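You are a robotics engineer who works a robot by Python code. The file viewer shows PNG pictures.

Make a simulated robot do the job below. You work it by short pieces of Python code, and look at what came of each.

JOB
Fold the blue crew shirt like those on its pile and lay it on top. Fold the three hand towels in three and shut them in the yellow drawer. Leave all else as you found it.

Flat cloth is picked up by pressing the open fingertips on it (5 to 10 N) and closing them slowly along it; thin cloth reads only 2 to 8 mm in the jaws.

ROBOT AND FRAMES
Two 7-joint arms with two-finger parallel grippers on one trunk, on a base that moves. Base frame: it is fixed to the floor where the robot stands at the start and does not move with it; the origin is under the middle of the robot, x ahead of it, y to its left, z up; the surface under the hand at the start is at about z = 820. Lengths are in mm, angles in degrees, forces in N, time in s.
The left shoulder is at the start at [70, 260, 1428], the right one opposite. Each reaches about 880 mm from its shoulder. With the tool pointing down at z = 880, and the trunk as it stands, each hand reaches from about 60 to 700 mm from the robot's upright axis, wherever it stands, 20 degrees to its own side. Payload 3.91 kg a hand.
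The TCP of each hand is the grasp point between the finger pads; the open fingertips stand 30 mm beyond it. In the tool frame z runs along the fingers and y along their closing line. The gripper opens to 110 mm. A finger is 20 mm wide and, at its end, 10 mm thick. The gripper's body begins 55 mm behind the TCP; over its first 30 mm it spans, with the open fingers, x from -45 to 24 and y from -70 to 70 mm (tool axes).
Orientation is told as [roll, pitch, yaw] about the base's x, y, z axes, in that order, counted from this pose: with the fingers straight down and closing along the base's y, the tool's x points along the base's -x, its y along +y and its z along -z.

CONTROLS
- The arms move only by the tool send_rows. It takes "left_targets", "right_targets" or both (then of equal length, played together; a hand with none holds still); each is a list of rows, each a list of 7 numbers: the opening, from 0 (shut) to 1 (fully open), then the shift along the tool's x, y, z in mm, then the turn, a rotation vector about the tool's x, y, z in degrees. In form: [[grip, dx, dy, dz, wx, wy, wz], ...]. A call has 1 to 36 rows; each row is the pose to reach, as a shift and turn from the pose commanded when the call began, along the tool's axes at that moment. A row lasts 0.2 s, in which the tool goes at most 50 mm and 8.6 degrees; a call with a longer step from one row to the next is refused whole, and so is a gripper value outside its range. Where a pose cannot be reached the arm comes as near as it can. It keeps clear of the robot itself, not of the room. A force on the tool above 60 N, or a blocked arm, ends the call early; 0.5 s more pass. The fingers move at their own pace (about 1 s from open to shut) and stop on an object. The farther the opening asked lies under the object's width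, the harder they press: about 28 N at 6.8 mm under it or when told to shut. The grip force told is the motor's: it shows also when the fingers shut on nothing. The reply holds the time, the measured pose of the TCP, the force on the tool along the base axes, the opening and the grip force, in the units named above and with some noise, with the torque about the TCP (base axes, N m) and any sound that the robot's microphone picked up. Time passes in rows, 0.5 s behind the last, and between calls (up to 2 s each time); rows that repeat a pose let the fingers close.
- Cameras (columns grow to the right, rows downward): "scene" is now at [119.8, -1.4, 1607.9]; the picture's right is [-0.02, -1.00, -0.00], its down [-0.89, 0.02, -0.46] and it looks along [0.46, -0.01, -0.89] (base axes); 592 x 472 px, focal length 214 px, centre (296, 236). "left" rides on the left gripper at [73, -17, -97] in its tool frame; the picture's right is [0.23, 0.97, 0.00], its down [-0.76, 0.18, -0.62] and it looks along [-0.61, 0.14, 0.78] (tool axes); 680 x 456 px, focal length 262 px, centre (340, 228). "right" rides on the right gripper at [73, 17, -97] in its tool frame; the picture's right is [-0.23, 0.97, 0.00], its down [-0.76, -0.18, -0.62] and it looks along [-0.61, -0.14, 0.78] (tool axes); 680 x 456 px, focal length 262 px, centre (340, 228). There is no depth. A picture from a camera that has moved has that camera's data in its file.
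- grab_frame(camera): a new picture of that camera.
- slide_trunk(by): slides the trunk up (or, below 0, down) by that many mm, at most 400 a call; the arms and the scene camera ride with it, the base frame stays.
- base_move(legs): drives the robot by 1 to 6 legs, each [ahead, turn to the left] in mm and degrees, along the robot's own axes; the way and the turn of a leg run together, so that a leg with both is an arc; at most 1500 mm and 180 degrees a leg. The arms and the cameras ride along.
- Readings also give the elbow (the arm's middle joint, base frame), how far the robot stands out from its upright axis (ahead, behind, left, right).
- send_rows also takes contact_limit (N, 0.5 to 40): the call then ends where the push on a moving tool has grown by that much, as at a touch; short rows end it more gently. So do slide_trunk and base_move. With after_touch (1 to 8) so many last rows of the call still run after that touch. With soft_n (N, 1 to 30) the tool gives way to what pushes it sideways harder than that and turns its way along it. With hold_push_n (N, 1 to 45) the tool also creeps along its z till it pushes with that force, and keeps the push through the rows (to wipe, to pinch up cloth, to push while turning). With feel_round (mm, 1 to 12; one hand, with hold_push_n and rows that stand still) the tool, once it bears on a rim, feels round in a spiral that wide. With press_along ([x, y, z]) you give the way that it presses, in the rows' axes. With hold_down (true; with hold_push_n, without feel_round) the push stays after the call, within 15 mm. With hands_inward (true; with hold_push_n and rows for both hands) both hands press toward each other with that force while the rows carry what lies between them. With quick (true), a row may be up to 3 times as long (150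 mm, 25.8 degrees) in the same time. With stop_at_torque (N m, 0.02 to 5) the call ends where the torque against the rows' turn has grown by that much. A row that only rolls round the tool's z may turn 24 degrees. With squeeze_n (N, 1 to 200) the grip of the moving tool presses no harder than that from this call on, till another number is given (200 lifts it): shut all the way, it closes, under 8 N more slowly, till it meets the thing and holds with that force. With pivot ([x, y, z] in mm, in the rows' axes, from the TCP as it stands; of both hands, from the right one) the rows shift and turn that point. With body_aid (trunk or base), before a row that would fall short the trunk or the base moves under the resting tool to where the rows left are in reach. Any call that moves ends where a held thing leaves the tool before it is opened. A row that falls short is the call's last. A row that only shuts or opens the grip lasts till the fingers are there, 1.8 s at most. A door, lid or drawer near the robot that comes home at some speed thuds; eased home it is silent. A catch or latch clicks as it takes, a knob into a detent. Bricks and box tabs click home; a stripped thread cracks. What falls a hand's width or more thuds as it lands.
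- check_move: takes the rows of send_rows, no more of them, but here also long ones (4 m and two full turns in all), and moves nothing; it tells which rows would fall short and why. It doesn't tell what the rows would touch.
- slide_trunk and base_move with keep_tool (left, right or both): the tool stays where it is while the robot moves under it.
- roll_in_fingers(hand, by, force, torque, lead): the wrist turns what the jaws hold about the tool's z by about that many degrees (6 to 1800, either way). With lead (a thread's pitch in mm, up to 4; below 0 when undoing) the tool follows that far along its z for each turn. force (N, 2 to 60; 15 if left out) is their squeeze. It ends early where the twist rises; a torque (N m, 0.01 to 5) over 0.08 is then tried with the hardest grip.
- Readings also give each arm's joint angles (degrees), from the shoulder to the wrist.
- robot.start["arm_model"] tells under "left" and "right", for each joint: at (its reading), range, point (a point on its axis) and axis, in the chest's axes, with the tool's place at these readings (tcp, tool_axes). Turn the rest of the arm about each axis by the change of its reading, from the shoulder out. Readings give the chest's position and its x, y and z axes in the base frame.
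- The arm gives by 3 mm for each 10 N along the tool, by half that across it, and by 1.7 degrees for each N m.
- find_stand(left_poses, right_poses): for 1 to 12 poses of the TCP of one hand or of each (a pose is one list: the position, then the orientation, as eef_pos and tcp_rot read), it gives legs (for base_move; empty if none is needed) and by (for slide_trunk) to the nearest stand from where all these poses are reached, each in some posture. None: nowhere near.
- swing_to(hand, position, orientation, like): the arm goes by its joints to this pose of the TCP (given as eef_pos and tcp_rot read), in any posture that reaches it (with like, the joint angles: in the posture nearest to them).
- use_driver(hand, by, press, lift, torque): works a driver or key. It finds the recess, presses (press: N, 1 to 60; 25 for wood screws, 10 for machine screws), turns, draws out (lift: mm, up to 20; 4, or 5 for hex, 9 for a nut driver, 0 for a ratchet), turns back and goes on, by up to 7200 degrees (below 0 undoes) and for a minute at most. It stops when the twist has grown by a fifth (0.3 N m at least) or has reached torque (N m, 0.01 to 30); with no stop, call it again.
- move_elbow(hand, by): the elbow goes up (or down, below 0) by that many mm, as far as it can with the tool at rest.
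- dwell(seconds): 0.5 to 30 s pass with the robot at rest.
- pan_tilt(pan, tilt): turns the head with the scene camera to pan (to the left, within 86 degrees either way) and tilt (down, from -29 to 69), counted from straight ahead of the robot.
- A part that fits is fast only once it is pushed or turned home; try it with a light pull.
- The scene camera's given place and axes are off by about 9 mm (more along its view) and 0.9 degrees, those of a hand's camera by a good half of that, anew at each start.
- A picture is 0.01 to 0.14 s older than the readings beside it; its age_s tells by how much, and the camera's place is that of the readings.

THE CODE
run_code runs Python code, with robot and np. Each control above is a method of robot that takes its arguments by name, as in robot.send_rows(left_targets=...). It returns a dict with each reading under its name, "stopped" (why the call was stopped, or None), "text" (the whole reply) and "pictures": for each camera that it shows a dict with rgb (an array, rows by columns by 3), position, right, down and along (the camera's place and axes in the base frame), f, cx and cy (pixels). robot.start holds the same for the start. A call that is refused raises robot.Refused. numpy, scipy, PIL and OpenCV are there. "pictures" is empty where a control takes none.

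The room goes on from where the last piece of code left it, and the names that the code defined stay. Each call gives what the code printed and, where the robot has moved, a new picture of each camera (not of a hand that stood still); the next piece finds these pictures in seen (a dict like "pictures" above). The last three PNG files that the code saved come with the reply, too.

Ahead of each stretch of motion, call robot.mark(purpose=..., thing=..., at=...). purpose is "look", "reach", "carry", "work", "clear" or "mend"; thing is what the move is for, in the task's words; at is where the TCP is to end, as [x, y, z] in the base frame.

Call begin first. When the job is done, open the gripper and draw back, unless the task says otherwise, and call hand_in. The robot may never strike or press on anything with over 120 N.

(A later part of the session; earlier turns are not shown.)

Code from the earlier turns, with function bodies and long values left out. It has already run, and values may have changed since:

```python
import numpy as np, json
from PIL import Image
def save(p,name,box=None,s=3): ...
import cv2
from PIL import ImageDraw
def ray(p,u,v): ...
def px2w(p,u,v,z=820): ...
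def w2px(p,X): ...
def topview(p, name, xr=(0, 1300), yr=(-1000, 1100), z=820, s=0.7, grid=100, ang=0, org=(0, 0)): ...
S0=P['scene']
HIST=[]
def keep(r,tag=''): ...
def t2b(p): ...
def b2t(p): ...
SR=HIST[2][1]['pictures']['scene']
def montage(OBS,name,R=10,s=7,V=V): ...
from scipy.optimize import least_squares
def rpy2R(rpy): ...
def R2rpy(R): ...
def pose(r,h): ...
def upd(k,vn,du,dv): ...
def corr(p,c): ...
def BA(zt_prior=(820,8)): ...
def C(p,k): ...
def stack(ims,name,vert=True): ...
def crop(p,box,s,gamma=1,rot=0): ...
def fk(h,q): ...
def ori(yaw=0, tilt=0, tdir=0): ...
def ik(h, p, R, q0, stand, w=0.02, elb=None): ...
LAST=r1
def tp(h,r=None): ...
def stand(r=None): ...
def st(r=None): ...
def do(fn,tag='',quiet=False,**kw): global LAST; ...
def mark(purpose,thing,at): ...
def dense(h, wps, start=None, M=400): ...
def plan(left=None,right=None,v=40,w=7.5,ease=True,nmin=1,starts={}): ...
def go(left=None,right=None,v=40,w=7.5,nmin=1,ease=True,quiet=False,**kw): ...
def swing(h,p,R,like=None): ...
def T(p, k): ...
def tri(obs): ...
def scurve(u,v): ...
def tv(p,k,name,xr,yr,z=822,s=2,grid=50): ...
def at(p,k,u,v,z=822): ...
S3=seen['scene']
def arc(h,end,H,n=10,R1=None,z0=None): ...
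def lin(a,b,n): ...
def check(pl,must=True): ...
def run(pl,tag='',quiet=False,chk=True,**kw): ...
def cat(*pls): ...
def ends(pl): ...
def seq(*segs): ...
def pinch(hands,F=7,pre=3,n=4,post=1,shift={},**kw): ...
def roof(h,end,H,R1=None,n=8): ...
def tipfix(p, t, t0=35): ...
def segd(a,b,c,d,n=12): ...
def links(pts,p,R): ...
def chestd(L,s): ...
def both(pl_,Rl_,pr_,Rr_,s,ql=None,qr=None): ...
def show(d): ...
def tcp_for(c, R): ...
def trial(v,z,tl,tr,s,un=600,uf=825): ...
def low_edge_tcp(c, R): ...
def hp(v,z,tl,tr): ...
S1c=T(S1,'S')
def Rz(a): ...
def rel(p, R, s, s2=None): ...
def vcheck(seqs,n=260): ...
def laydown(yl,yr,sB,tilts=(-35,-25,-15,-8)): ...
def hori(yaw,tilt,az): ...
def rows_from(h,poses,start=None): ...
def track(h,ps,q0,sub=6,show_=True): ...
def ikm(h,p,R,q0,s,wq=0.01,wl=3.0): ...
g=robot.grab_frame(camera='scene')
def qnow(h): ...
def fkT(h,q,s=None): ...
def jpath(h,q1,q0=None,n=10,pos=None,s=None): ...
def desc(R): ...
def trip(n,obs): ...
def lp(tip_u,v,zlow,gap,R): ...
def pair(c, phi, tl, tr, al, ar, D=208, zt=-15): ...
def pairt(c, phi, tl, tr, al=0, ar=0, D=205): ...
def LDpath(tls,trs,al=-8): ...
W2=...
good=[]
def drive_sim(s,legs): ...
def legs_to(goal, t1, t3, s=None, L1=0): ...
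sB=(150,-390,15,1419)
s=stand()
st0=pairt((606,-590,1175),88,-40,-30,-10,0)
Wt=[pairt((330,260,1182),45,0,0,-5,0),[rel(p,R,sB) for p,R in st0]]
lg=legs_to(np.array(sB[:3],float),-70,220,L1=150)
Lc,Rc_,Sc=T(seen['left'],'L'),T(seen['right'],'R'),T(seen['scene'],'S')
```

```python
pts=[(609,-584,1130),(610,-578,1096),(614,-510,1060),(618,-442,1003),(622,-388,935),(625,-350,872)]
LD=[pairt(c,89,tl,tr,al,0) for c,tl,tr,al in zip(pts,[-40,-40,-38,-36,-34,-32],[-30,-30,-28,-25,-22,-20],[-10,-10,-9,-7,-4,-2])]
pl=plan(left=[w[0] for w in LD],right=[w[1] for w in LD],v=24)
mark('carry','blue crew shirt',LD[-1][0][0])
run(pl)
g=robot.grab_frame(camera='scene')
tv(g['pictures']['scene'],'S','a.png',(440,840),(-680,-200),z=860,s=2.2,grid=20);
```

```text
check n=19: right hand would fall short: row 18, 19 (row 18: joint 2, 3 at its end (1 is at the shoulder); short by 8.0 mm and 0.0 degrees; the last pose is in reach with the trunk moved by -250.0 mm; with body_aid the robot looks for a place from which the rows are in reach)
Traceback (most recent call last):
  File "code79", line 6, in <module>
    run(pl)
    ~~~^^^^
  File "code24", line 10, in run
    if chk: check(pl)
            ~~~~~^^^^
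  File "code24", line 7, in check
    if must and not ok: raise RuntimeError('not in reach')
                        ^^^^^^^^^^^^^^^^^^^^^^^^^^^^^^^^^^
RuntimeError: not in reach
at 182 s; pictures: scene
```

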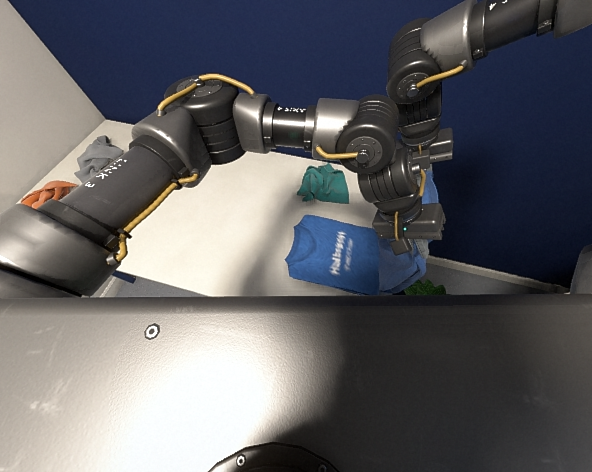

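```python
do('slide_trunk',by=-45)
pts=[(609,-583,1112),(610,-574,1092),(614,-510,1058),(618,-442,1003),(622,-388,935),(625,-350,872)]
for trs in ([-30,-30,-28,-25,-22,-20],[-30,-30,-27,-23,-19,-16],[-30,-30,-26,-21,-16,-12]):
    LD=[pairt(c,89,tl,tr,al,0) for c,tl,tr,al in zip(pts,[-40,-40,-38,-35,-32,-28],trs,[-10,-10,-9,-7,-4,-2])]
    pl=plan(left=[w[0] for w in LD],right=[w[1] for w in LD],v=24)
    if check(pl,False): run(pl,chk=False); break
g=robot.grab_frame(camera='scene')
tv(g['pictures']['scene'],'S','a.png',(440,840),(-680,-200),z=860,s=2.2,grid=20);
```

```text
t 186.6 stopped None stand [ 160.5 -394.6   15.2 1378.8]
  left [ 516.5 -572.5 1152.5] [-39.9  -0.1 -12.1] F [-0.4  1.2  0.4] gap 7.6 gf 23.4 elb [ 536. -171. 1346.] q [84.0, -17.0, -88.0, 92.0, -54.0, 1.0, 170.0]
  right [ 718.7 -584.4 1158.7] [ 30.2  -0.1 178.2] F [-1.2 -0.1 -0.9] gap 6.7 gf 23.8 elb [ 645. -629. 1530.] q [118.0, 17.0, -138.0, 104.0, -78.0, 19.0, -1.0]
check n=17: every row is in reach
t 191.1 stopped None stand [ 159.3 -395.3   15.2 1379.2]
  left [ 523.1 -335.7  900.4] [-28.5  -0.2  -3.1] F [ 0.1 -1.5  7.3] gap 8.2 gf 25.9 elb [ 468.    8. 1202.] q [63.0, 12.0, -104.0, 96.0, -46.0, -14.0, 145.0]
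  right [ 726.3 -343.8  902.2] [ 20.5   0.2 178.9] F [-2.2 -3.   6.1] gap 7.2 gf 24.8 elb [ 583. -407. 1264.] q [75.0, -18.0, -140.0, 32.0, -72.0, 22.0, -16.0]
   left joints allow a turn about the tool's z of: [340.0, -30.0] | right joints allow a turn about the tool's z of: [90.0, -160.0]
at 192 s; pictures: scene, right, left, a.png
```

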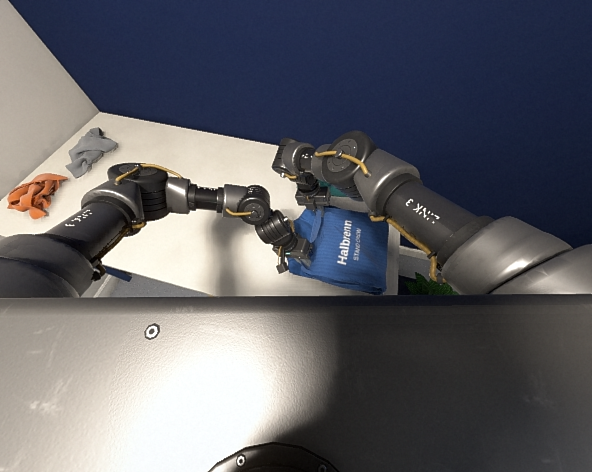

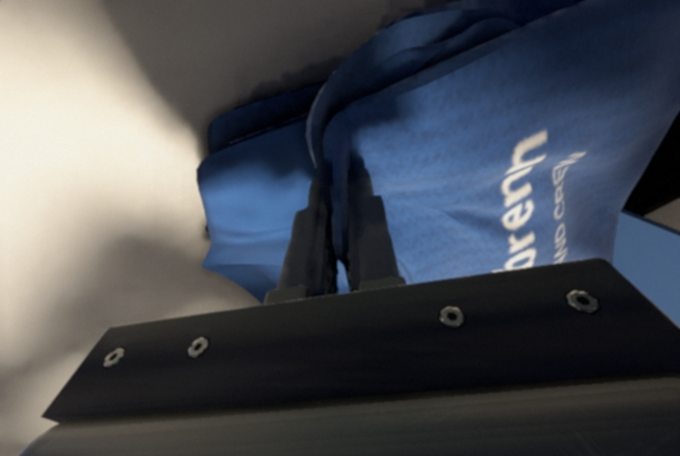

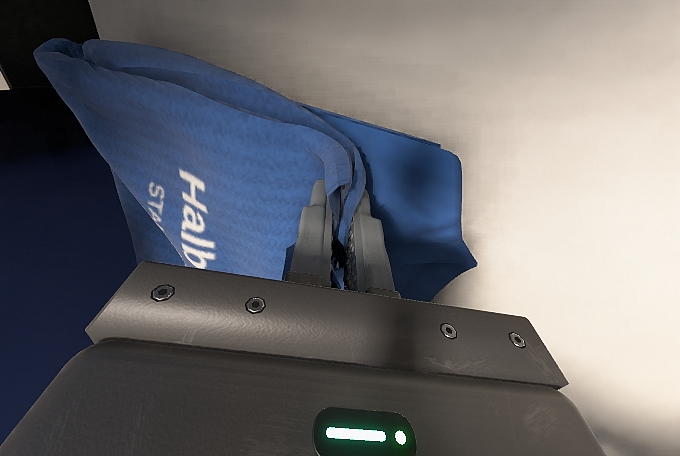

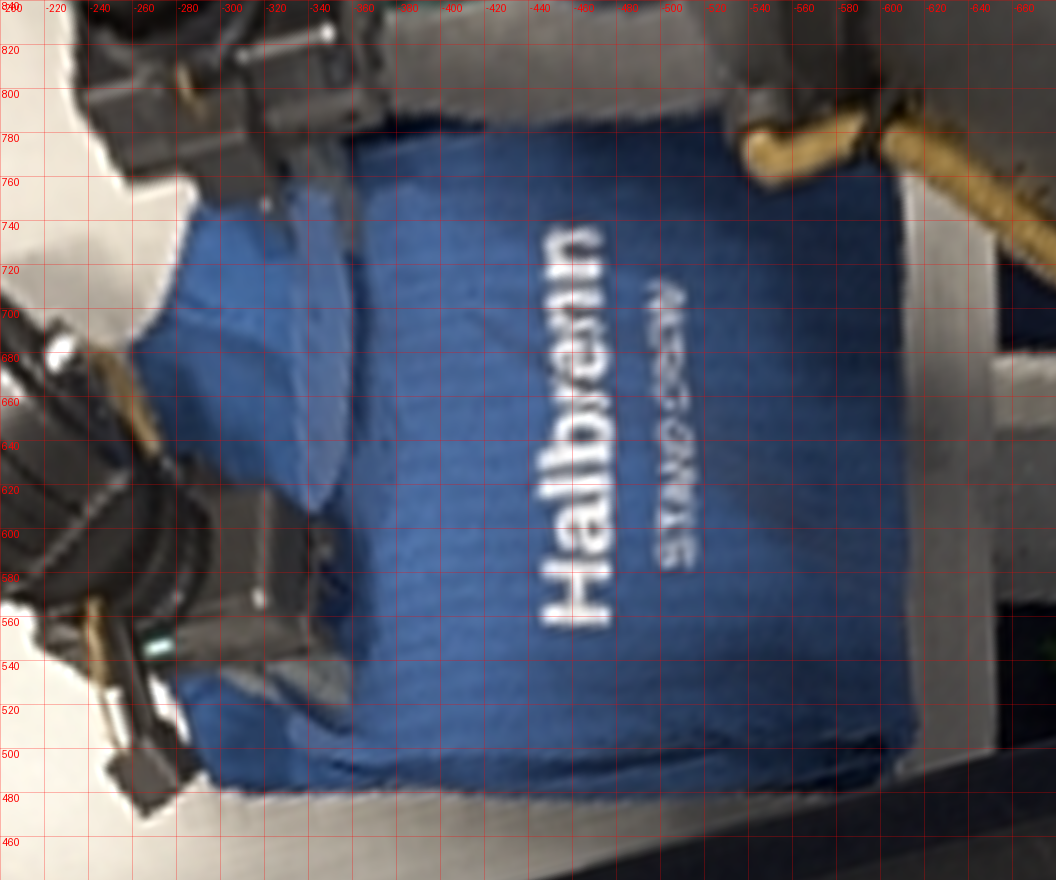

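```python
def withg(pr,g): return [(p,R,g) for p,R in pr]
A=withg(pairt((625,-338,882),89,-26,-16,-2,0),0.3)
B=withg(pairt((625,-300,887),89,-20,-3,0,0),0.3)
Cc=withg(pairt((625,-250,888),89,-10,12,0,0),0.3)
Dd=withg(pairt((615,-225,980),80,0,15,0,0,D=235),0.4)
pl=seq(dict(left=[A[0]],right=[A[1]],v=4,ease=False),dict(left=[B[0],Cc[0]],right=[B[1],Cc[1]],v=14,ease=False),dict(left=[Dd[0]],right=[Dd[1]],v=30))
mark('clear','blue crew shirt',Dd[0][0])
run(pl)
g=robot.grab_frame(camera='scene')
tv(g['pictures']['scene'],'S','a.png',(440,840),(-680,-200),z=870,s=2.2,grid=20);
```

```text
check n=15: every row is in reach
t 197.1 stopped None stand [ 161.2 -394.2   15.2 1378.9]
  left [ 500.3 -203.4 1008.7] [ 0.7  0.3 -9.8] F [-0.4  0.2  0.1] gap 42.5 gf 0.0 elb [ 513.   12. 1354.] q [88.0, 10.0, -112.0, 120.0, -72.0, -12.0, 173.0]
  right [ 731.5 -251.6 1007.3] [-15.3  -0.2 170.2] F [ 0.3  0.  -0.3] gap 42.6 gf 0.1 elb [ 663. -536. 1341.] q [86.0, 6.0, -108.0, 73.0, -56.0, 0.0, 4.0]
   left joints allow a turn about the tool's z of: [350.0, 0.0] | right joints allow a turn about the tool's z of: [190.0, -200.0]
at 197 s; pictures: scene, right, left, a.png
```

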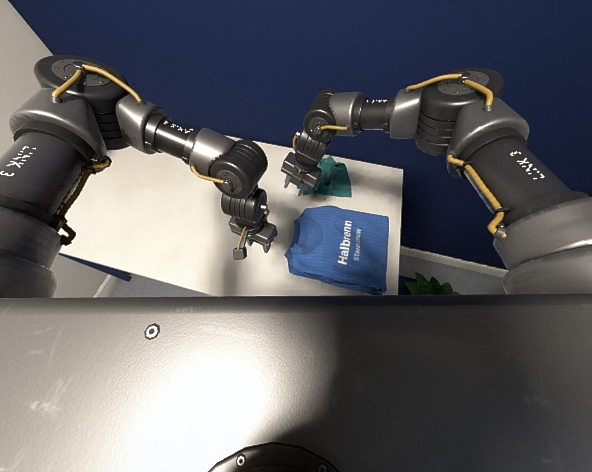

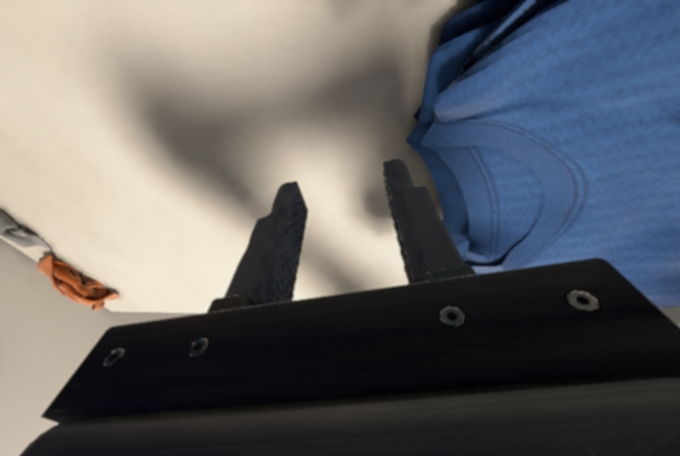

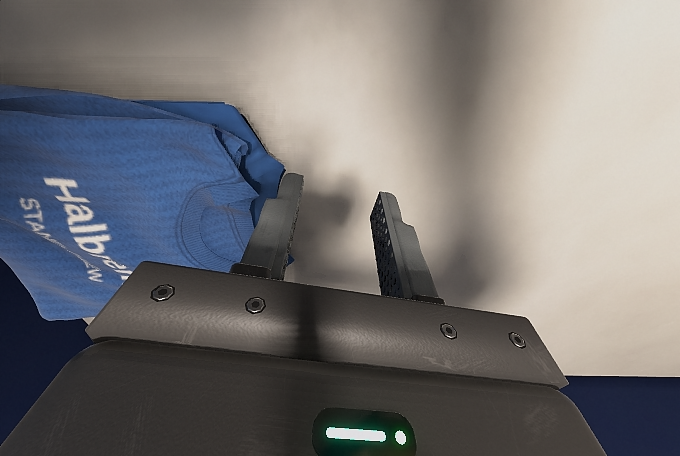

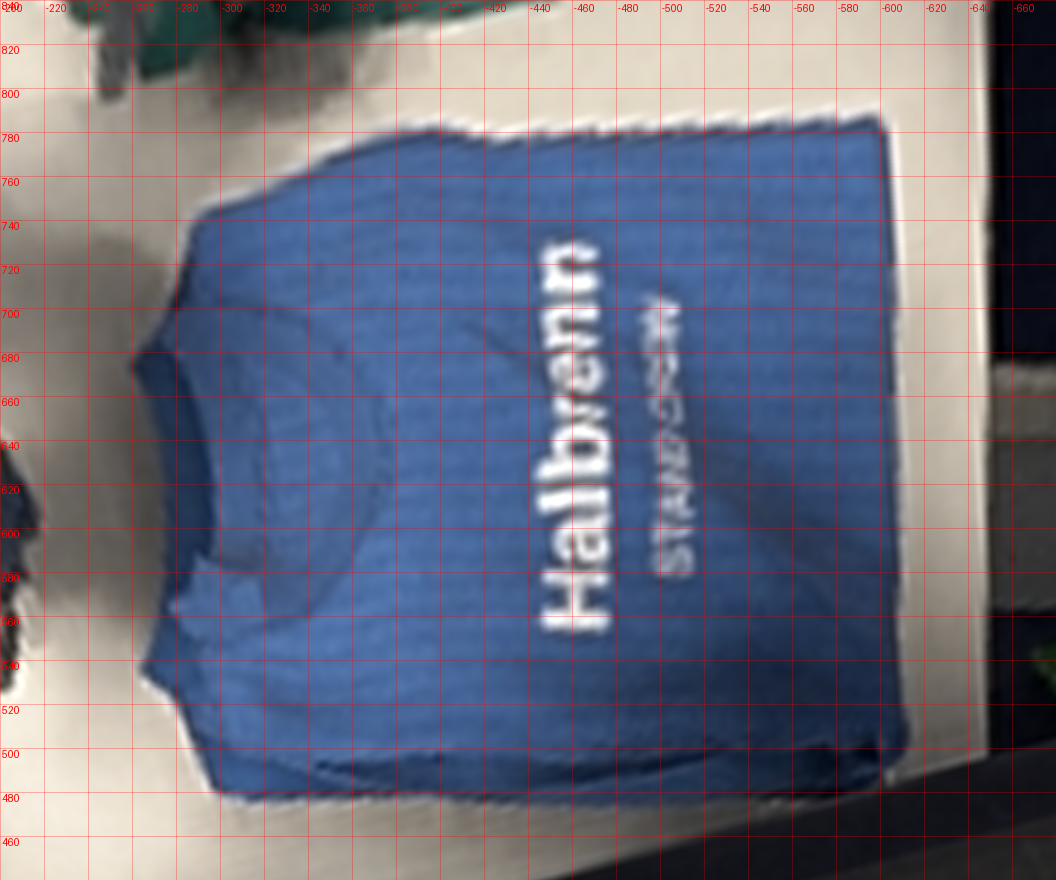

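```python
Lc,Rc_,Sc=T(seen['left'],'L'),T(seen['right'],'R'),T(seen['scene'],'S')
stack([crop(seen['left'],(0,70,310,330),4.2,0.7)],'a.png'); stack([crop(seen['right'],(380,0,680,310),3.4,0.7)],'b.png')
def planeview(p,xr,yr,z,s):
    H=int((xr[1]-xr[0])*s);W=int((yr[1]-yr[0])*s); r,c=np.mgrid[0:H,0:W]
    X=np.stack([xr[1]-r/s,yr[1]-c/s,np.full(r.shape,z,float)],-1); uv,zc=w2px(p,X); uv[zc<=0]=-10
    return cv2.remap(p['rgb'],uv[...,0].astype(np.float32),uv[...,1].astype(np.float32),cv2.INTER_LINEAR)
for z in range(865,905,5):
    a=planeview(Lc,(540,650),(-520,-430),z,1).mean(2); b=planeview(Sc,(540,650),(-520,-430),z,1).mean(2)
    a=cv2.GaussianBlur(a,(0,0),1.5); print(z,np.corrcoef(a.ravel(),b.ravel())[0,1].round(2),end='; ')
```

```text
865 0.05; 870 0.19; 875 0.37; 880 0.57; 885 0.71; 890 0.73; 895 0.64; 900 0.41;
at 197 s; pictures: a.png, b.png
```

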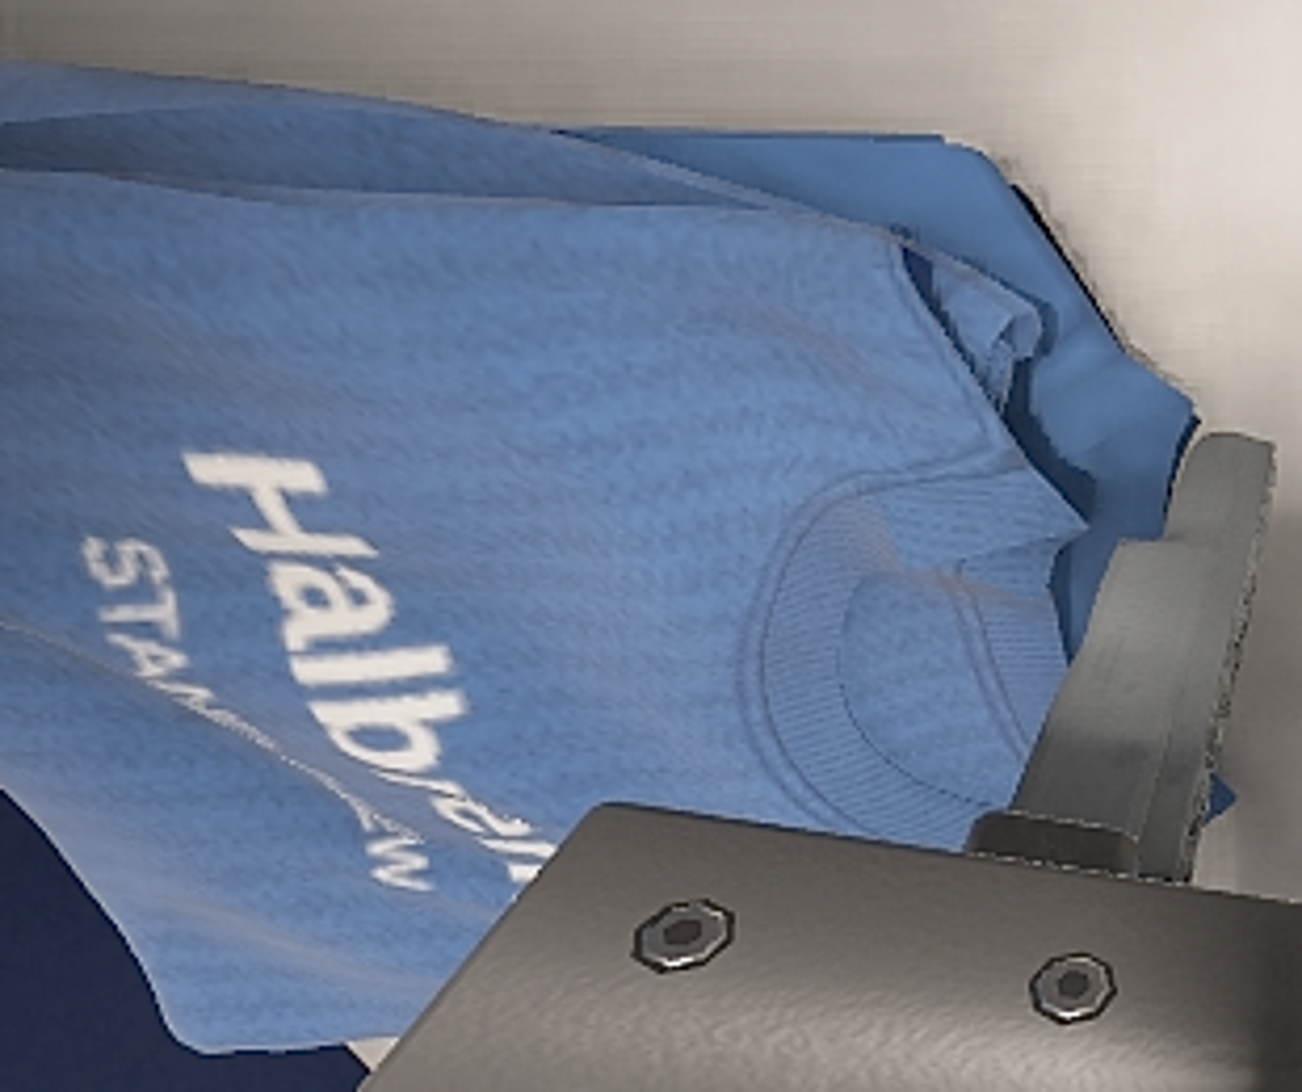

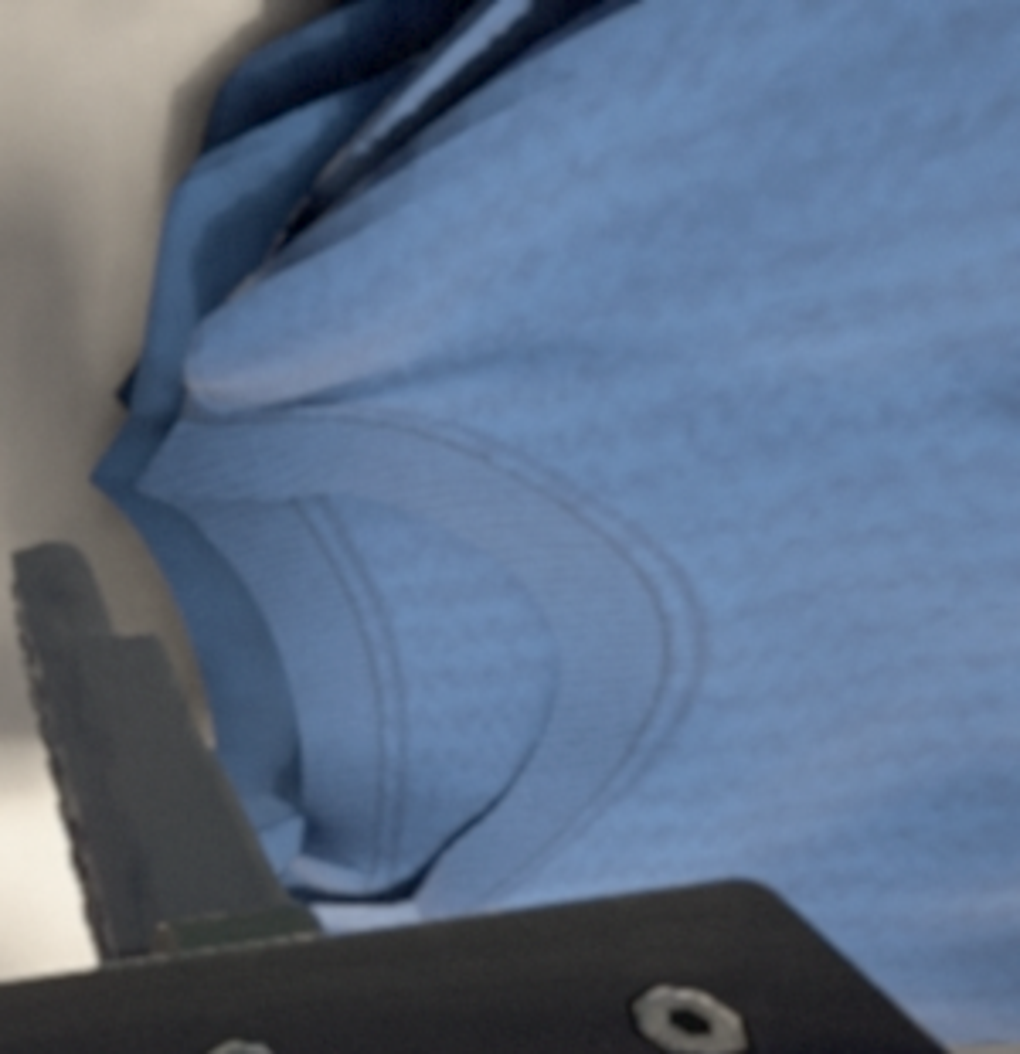

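```python
stack([crop(seen['scene'],(275,195,400,300),9,0.7)],'a.png')
trip('neckN',[(Lc,(259,195)),(Sc,(296.5,245))])
trip('foldF',[(Lc,(41,317)),(Sc,(387.5,217))])
for z in (865,875,885): print(z,px2w(Lc,259,195,z).round(),px2w(Rc_,420,143,z).round(),px2w(Lc,41,317,z).round(),px2w(Lc,0,258,z).round())
```

```text
neckN [ 597.9 -293.3  825.7] [[0.9, 2.4], [0.1, 0.8]]
foldF [ 760.1 -591.7  897. ] [[0.9, 1.1], [0.1, 0.5]]
865 [ 570. -282.  865.] [ 699. -272.  865.] [ 809. -649.  865.] [ 678. -618.  865.]
875 [ 564. -279.  875.] [ 704. -273.  875.] [ 793. -631.  875.] [ 668. -601.  875.]
885 [ 558. -276.  885.] [ 708. -275.  885.] [ 777. -613.  885.] [ 657. -584.  885.]
at 197 s; pictures: a.png
```

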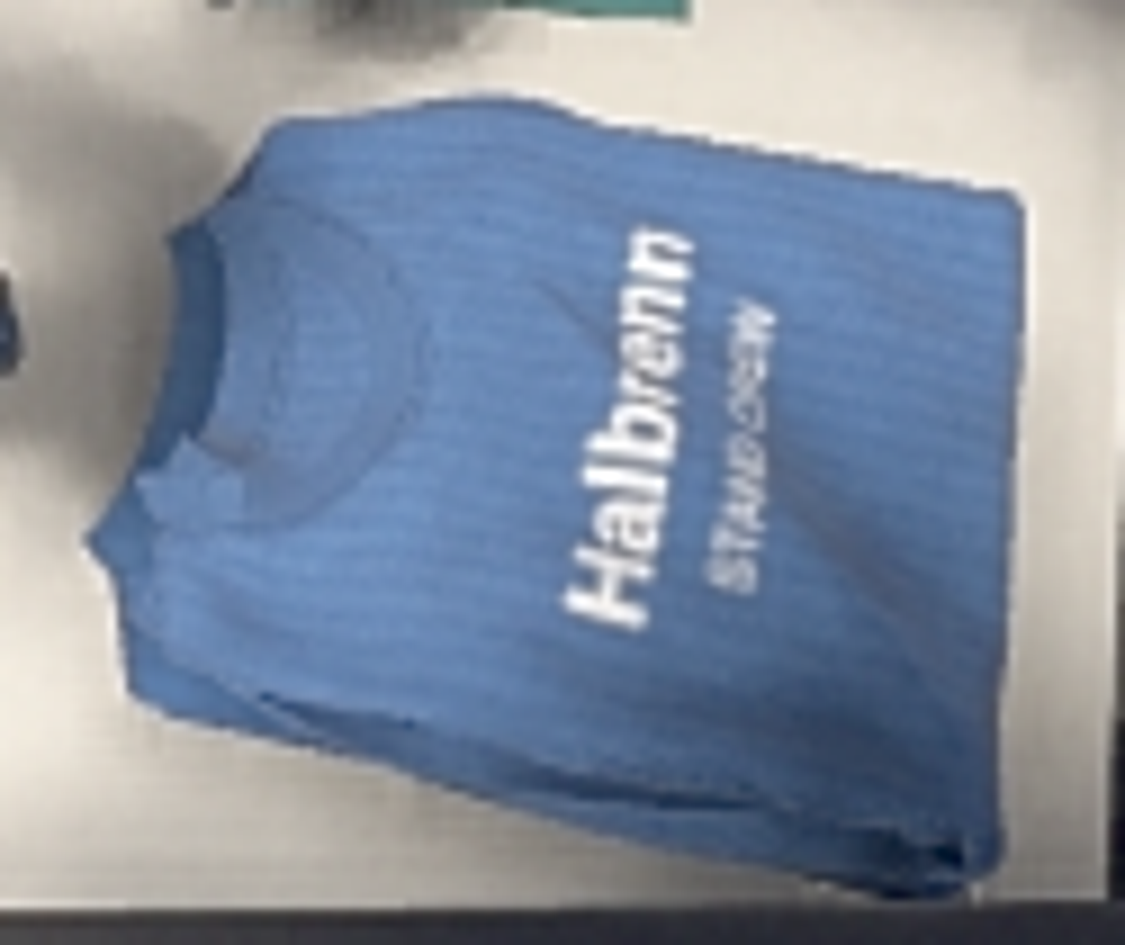

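```python
def views(X,rad,k=None,top=6,since=0):
    out=[]
    for i,(tag,r) in enumerate(HIST):
        if i<since: continue
        for cn,p in r.get('pictures',{}).items():
            if k and cn[0].upper() not in k: continue
            q=T(p,cn); uv,zc=w2px(q,X); H,W_=p['rgb'].shape[:2]
            if zc>50 and 10<uv[0]<W_-10 and 10<uv[1]<(H-170 if cn!='scene' else 290): out.append((q['f']/zc,i,cn,q,uv))
    out.sort(key=lambda x:-x[0]); return out[:top]
def tile(q,X,rad,size=440,gamma=0.7,up=True,lab=''):
    # virtual camera aimed at X
    d=np.array(X,float)-q['position']; D=np.linalg.norm(d); z=d/D
    ref=np.array([0,0,1.]) if abs(z[2])<0.93 else np.array([1.,0,0])
    x=np.cross(z,ref); x/=np.linalg.norm(x); y=np.cross(z,x); f=size/2/(rad/D)
    r,c=np.mgrid[0:size,0:size]; P_=q['position']+z+x*((c-size/2)/f)[...,None]+y*((r-size/2)/f)[...,None]
    uv,zc=w2px(q,P_); uv[zc<=0]=-10
    im=cv2.remap(q['rgb'],uv[...,0].astype(np.float32),uv[...,1].astype(np.float32),cv2.INTER_CUBIC)
    im=Image.fromarray(((im/255.)**gamma*255).astype(np.uint8)); ImageDraw.Draw(im).text((3,3),lab,fill=(255,0,0))
    return im,dict(position=q['position'],right=x,down=y,along=z,f=f,cx=size/2,cy=size/2)
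def sheet(ims,name,n=3):
    w=ims[0].width; o=Image.new('RGB',(w*min(n,len(ims)),w*((len(ims)+n-1)//n)))
    for i,t in enumerate(ims): o.paste(t,((i%n)*w,(i//n)*w))
    o.save(name)
X=(975,-340,845)
vs=views(X,170,'LR',6); ims=[tile(q,X,170,lab=f'{i} {cn}')[0] for _,i,cn,q,_ in vs[:3]]
ims+=[tile(T(p,'S'),X,170)[0] for p in (S0,S3,SR)]
sheet(ims,'a.png')
```

```text
at 197 s; pictures: a.png
```

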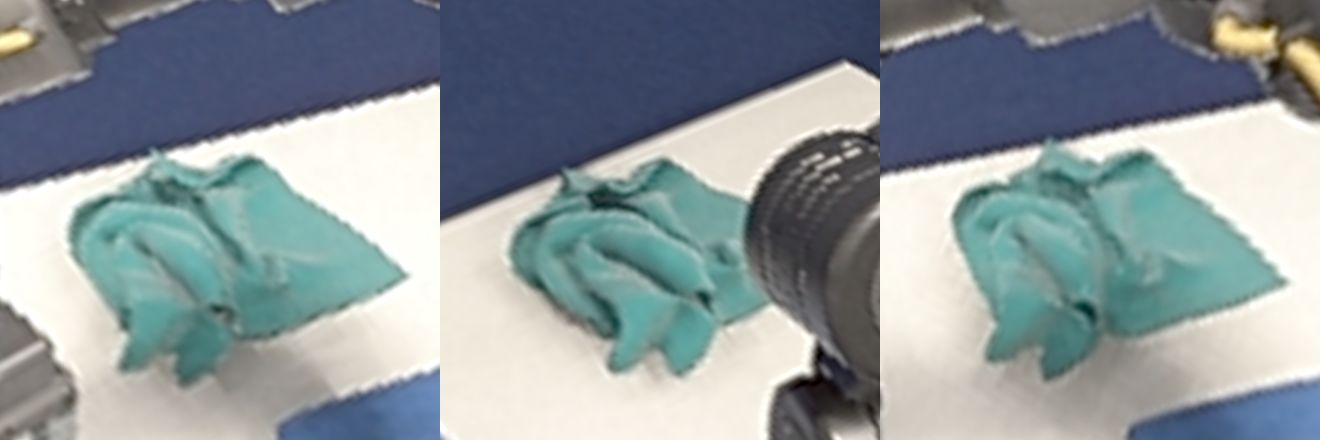

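```python
R=hori(0,22,4); p=low_edge_tcp((880,-440,905),R)
mark('reach','teal hand towel',p)
go(right=[((770,-330,1000),hori(90,10,0)),((830,-420,965),hori(25,18,4)),(p,R,0.42)],v=40,w=8.4)
```

```text
check n=22: every row is in reach
t 202.0 stopped None stand [ 160.9 -394.6   15.2 1378.8]
  left [ 500.2 -203.9 1008.7] [ 0.7  0.3 -9.8] F [-0.1  0.4 -0.2] gap 42.5 gf 0.1 elb [ 513.   12. 1353.] q [88.0, 10.0, -112.0, 120.0, -72.0, -12.0, 173.0]
  right [ 877.4 -440.9  935.7] [  0.2 -22.    4. ] F [ 0.1 -0.1 -0.1] gap 45.6 gf 0.1 elb [ 654. -639. 1252.] q [70.0, 21.0, -89.0, 59.0, -58.0, -29.0, 132.0]
   right joints allow a turn about the tool's z of: [220.0, -340.0]
at 202 s; pictures: scene, right
```

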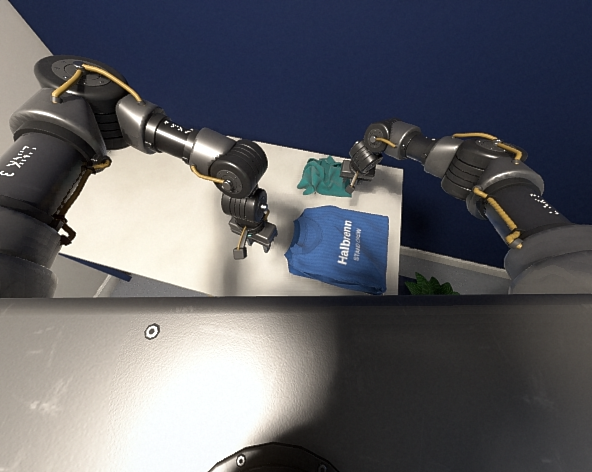

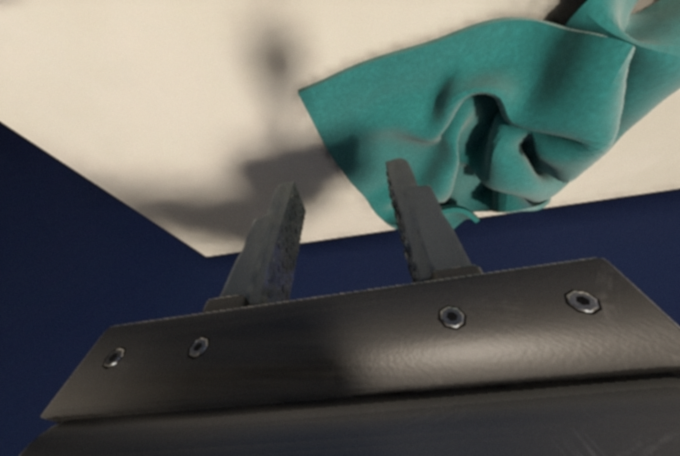

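```python
Rc_=T(seen['right'],'R')
c=px2w(Rc_,299,91,823); e1=px2w(Rc_,335,163,823); e2=px2w(Rc_,400,52,823); print(c.round(),e1.round(),e2.round())
d1=(e1-c)/np.linalg.norm(e1-c); d2=(e2-c)/np.linalg.norm(e2-c); print(np.degrees(np.arctan2(d1[1],d1[0])),np.degrees(np.arctan2(d2[1],d2[0])))
az=np.degrees(np.arctan2(d1[1],d1[0])); n=Rz(az)@[0,1,0]
R=hori(0,22,az); p=low_edge_tcp(c+d1*9+n*29+[0,0,5],R); print(p)
mark('reach','teal hand towel',p)
go(right=[(p+[0,0,25],R,0.35),(p,R,0.35)],v=25)
pinch(['right'],F=7,pre=3,n=6,post=2,shift={'right':n*8},squeeze_n=25)
```

```text
[ 884. -462.  823.] [ 957. -449.  823.] [ 872. -395.  823.]
10.05324464595365 100.22618361937248
[ 886.13437112 -432.03431564  859.56158157]
check n=5: every row is in reach
t 203.4 stopped None stand [ 161.  -394.2   15.2 1378.8]
  left [ 500.3 -203.5 1008.6] [ 0.7  0.3 -9.8] F [-0.2  0.6 -0.4] gap 42.5 gf 0.1 elb [ 513.   12. 1353.] q [88.0, 10.0, -112.0, 120.0, -72.0, -12.0, 173.0]
  right [ 886.6 -431.9  859.7] [  0.2 -21.9  10. ] F [0.3 0.  0. ] gap 38.9 gf 0.0 elb [ 636. -598. 1211.] q [64.0, 14.0, -92.0, 41.0, -44.0, -20.0, 115.0]
   right joints allow a turn about the tool's z of: [220.0, -330.0]
t 205.8 stopped None stand [ 159.7 -394.5   15.2 1378.9]
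  left [ 499.4 -203.7 1009. ] [ 0.7  0.3 -9.8] F [ 0.   0.5 -0.3] gap 42.5 gf 0.0 elb [ 513.   12. 1353.] q [88.0, 10.0, -112.0, 120.0, -72.0, -12.0, 173.0]
  right [ 888.7 -424.2  854.6] [  0.1 -22.4   9.7] F [ 1.3 -1.6  7.6] gap 3.6 gf 28.3 elb [ 632. -581. 1207.] q [63.0, 11.0, -93.0, 36.0, -43.0, -19.0, 114.0]
   right joints allow a turn about the tool's z of: [310.0, -330.0]
at 206 s; pictures: scene, right
```

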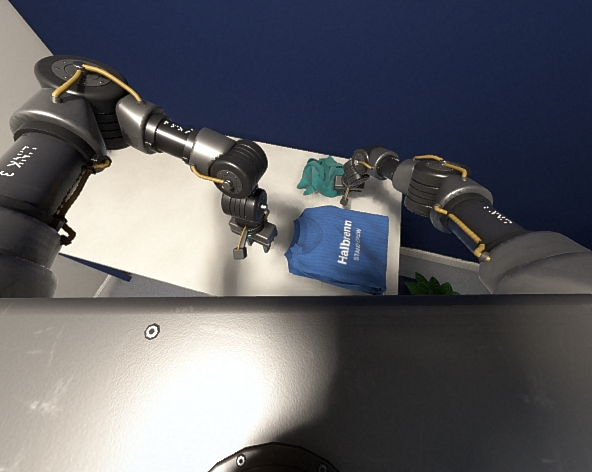

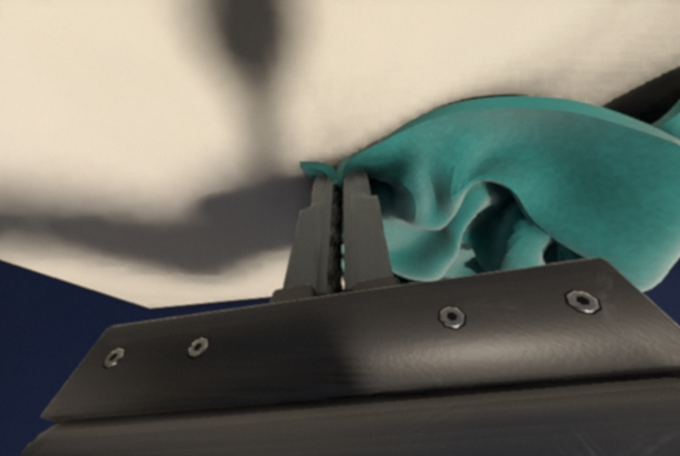

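```python
Wt=[((895,-415,900),hori(10,22,10)),((900,-385,1030),hori(35,28,15)),((900,-330,1200),hori(65,45,25)),((880,-250,1380),hori(90,62,32)),((820,-130,1470),hori(90,68,38))]
W=[(tcp_for(c,R),R) for c,R in Wt]
pl=plan(right=W,v=40,w=8)
mark('carry','teal hand towel',W[-1][0])
run(pl)
do('pan_tilt',pan=5,tilt=42,quiet=True)
```

```text
check n=21: every row is in reach
t 210.5 stopped None stand [ 161.  -394.5   15.2 1379.3]
  left [ 500.2 -203.7 1008.7] [ 0.7  0.3 -9.8] F [-0.2  0.   0. ] gap 42.5 gf 0.0 elb [ 513.   12. 1353.] q [88.0, 10.0, -112.0, 120.0, -72.0, -12.0, 173.0]
  right [ 801.2 -144.  1477.6] [-67.6  -0.3 128. ] F [ 0.8  0.6 -1.9] gap 2.9 gf 28.0 elb [ 612. -533. 1569.] q [120.0, 4.0, -93.0, 80.0, -55.0, -26.0, 53.0]
   right joints allow a turn about the tool's z of: [260.0, -260.0]
at 213 s; pictures: scene, right
```

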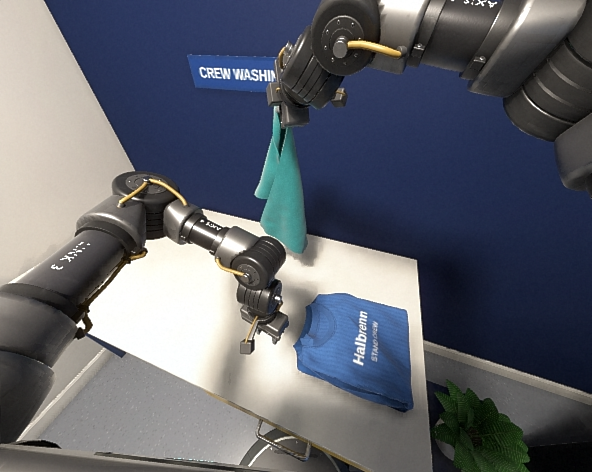

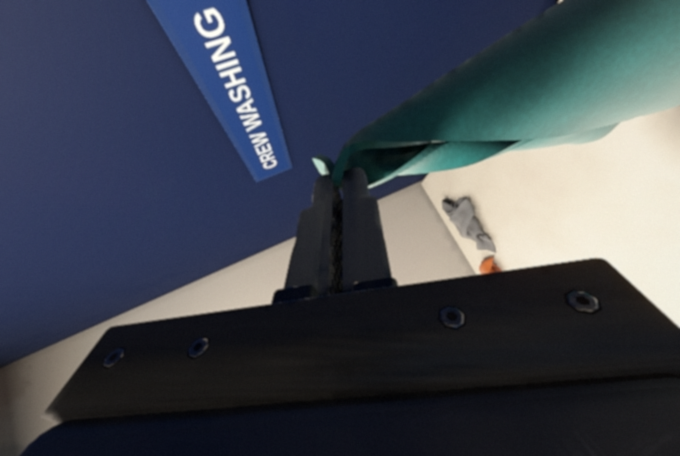

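```python
Sc,Rc_=T(seen['scene'],'S'),T(seen['right'],'R'); print(Sc['position'])
stack([crop(seen['scene'],(225,95,335,275),5.5,0.8),crop(seen['right'],(300,0,680,200),2.2,0.7,rot=-90)],'a.png',False)
def onplane(p,uv,X0,n):
    d=ray(p,*uv); t=((np.array(X0)-p['position'])@n)/(d@n); return p['position']+t*d
n=Sc['along']*[1,1,0]; n/=np.linalg.norm(n)
for uv in [(255,196),(268,200),(262,221),(291,253),(306,251)]: print(uv,onplane(Sc,uv,(825,-125,0),n).round())
```

```text
[ 293.86099124 -358.2012544  1579.12510851]
(255, 196) [ 796.  -43. 1216.]
(268, 200) [ 809.  -81. 1202.]
(262, 221) [ 800.  -54. 1116.]
(291, 253) [ 833. -147.  954.]
(306, 251) [ 852. -202.  966.]
at 213 s; pictures: a.png
```

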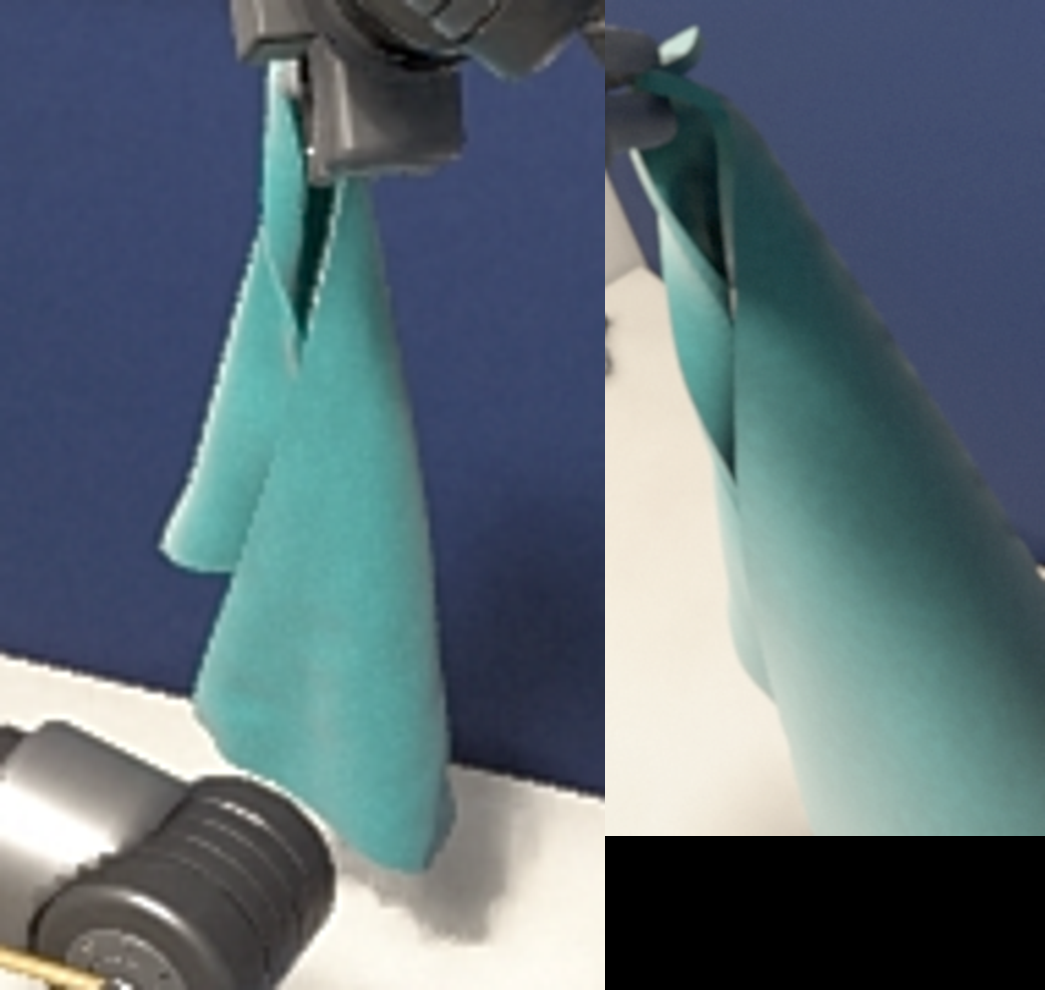

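```python
s=stand()
def B(x,y,z,s=None):
    s=stand() if s is None else s; return Rz(s[2])@[x,y,0]+[s[0],s[1],z]
Rr=hori(90,35,s[2]+20); Rl=hori(-90,70,s[2]-45)
pl=plan(right=[(tcp_for(B(540,-60,1450),Rr),Rr)],left=[(B(400,200,1060),hori(-60,25,s[2]-45),0.45),(B(400,150,1150),Rl,0.45)],v=35,w=8)
mark('carry','teal hand towel',B(540,-60,1470))
run(pl)
```

```text
check n=19: left hand would fall short: row 14, 15, 16, 17, 18, 19 (row 14: joint 4 at its end (1 is at the shoulder); short by 3.0 mm and 2.0 degrees; the last pose is in reach with the trunk moved by 50.0 mm; with body_aid the robot looks for a place from which the rows are in reach)
Traceback (most recent call last):
  File "code89", line 8, in <module>
    run(pl)
    ~~~^^^^
  File "code24", line 10, in run
    if chk: check(pl)
            ~~~~~^^^^
  File "code24", line 7, in check
    if must and not ok: raise RuntimeError('not in reach')
                        ^^^^^^^^^^^^^^^^^^^^^^^^^^^^^^^^^^
RuntimeError: not in reach
at 214 s; pictures: scene
```

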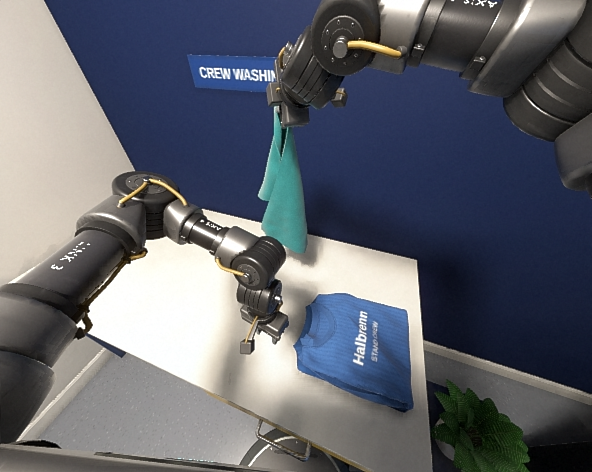

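```python
Rl=hori(-90,65,s[2]-65)
pl=plan(right=[(tcp_for(B(560,-90,1450),Rr),Rr)],left=[(B(440,180,1050),hori(-60,25,s[2]-55),0.45),(B(500,150,1100),Rl,0.45)],v=35,w=8)
run(pl)
```

```text
check n=20: every row is in reach
t 221.7 stopped None stand [ 161.3 -394.4   15.2 1378.6]
  left [ 604.3 -118.5 1099.8] [  65.4    0.  -140. ] F [ 1.8 -0.6  0.6] gap 48.5 gf 0.0 elb [ 290.  220. 1292.] q [70.0, 57.0, -100.0, 118.0, -6.0, -3.0, -23.0]
  right [ 712.6 -344.6 1475.2] [-35.1   0.3 125.5] F [ 0.5  0.1 -1. ] gap 2.9 gf 28.2 elb [ 551. -667. 1657.] q [141.0, 21.0, -101.0, 101.0, -70.0, 16.0, 66.0]
   left joints allow a turn about the tool's z of: [150.0, -190.0] | right joints allow a turn about the tool's z of: [100.0, -250.0]
at 222 s; pictures: scene, right, left
```

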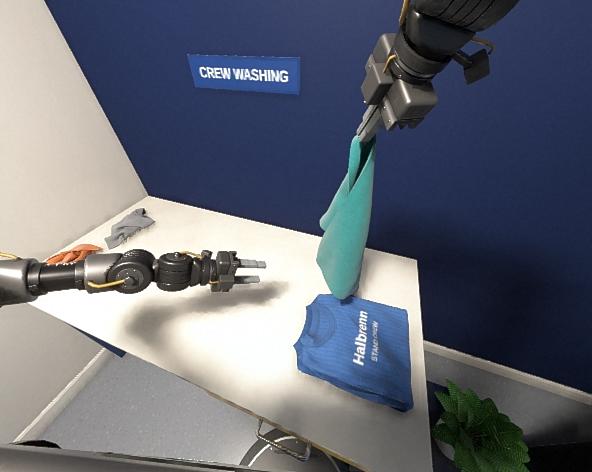

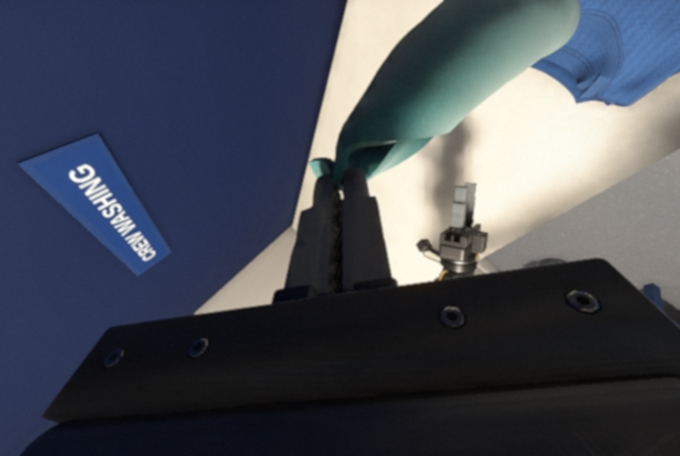

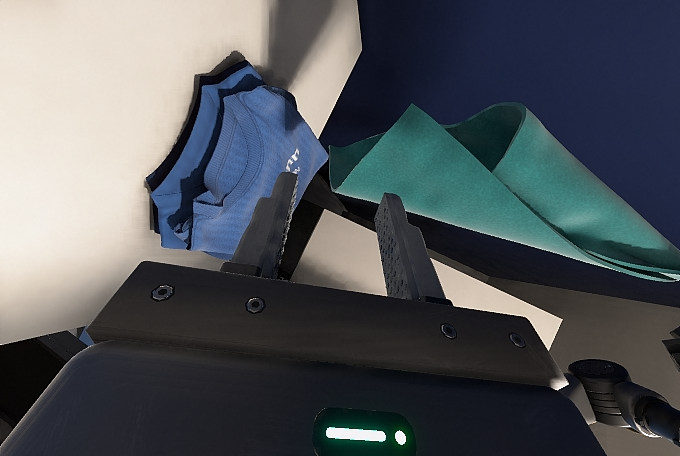

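```python
Lc,Rc_,Sc=T(seen['left'],'L'),T(seen['right'],'R'),T(seen['scene'],'S')
stack([crop(seen['scene'],(300,120,400,310),5,0.8),crop(seen['left'],(310,80,680,300),2.6,0.7,rot=90)],'a.png',False)
p,R=tp('right'); tip=p+30*R[:,2]; print('tip',tip.round())
a=trip('cornerA',[(Lc,(412,103)),(Sc,(316,260))]); print(np.linalg.norm(a-tip))
b=trip('lobe',[(Lc,(521,105)),(Sc,(319.5,222))]); print(np.linalg.norm(b-tip))
c=trip('bottom',[(Lc,(333,192)),(Sc,(342,299))]); print(np.linalg.norm(c-tip))
```

```text
tip [ 727. -335. 1451.]
cornerA [ 749.7 -263.3 1072.4] [[-14.7, 9.1], [-0.4, -5.3]]
385.6268747667931
lobe [ 790.5 -255.5 1177.9] [[-4.9, 2.0], [-0.4, -1.3]]
291.0477768485271
bottom [ 658.7 -373.8 1015. ] [[-0.3, 0.2], [0.1, -0.2]]
442.61647607606955
at 222 s; pictures: a.png
```

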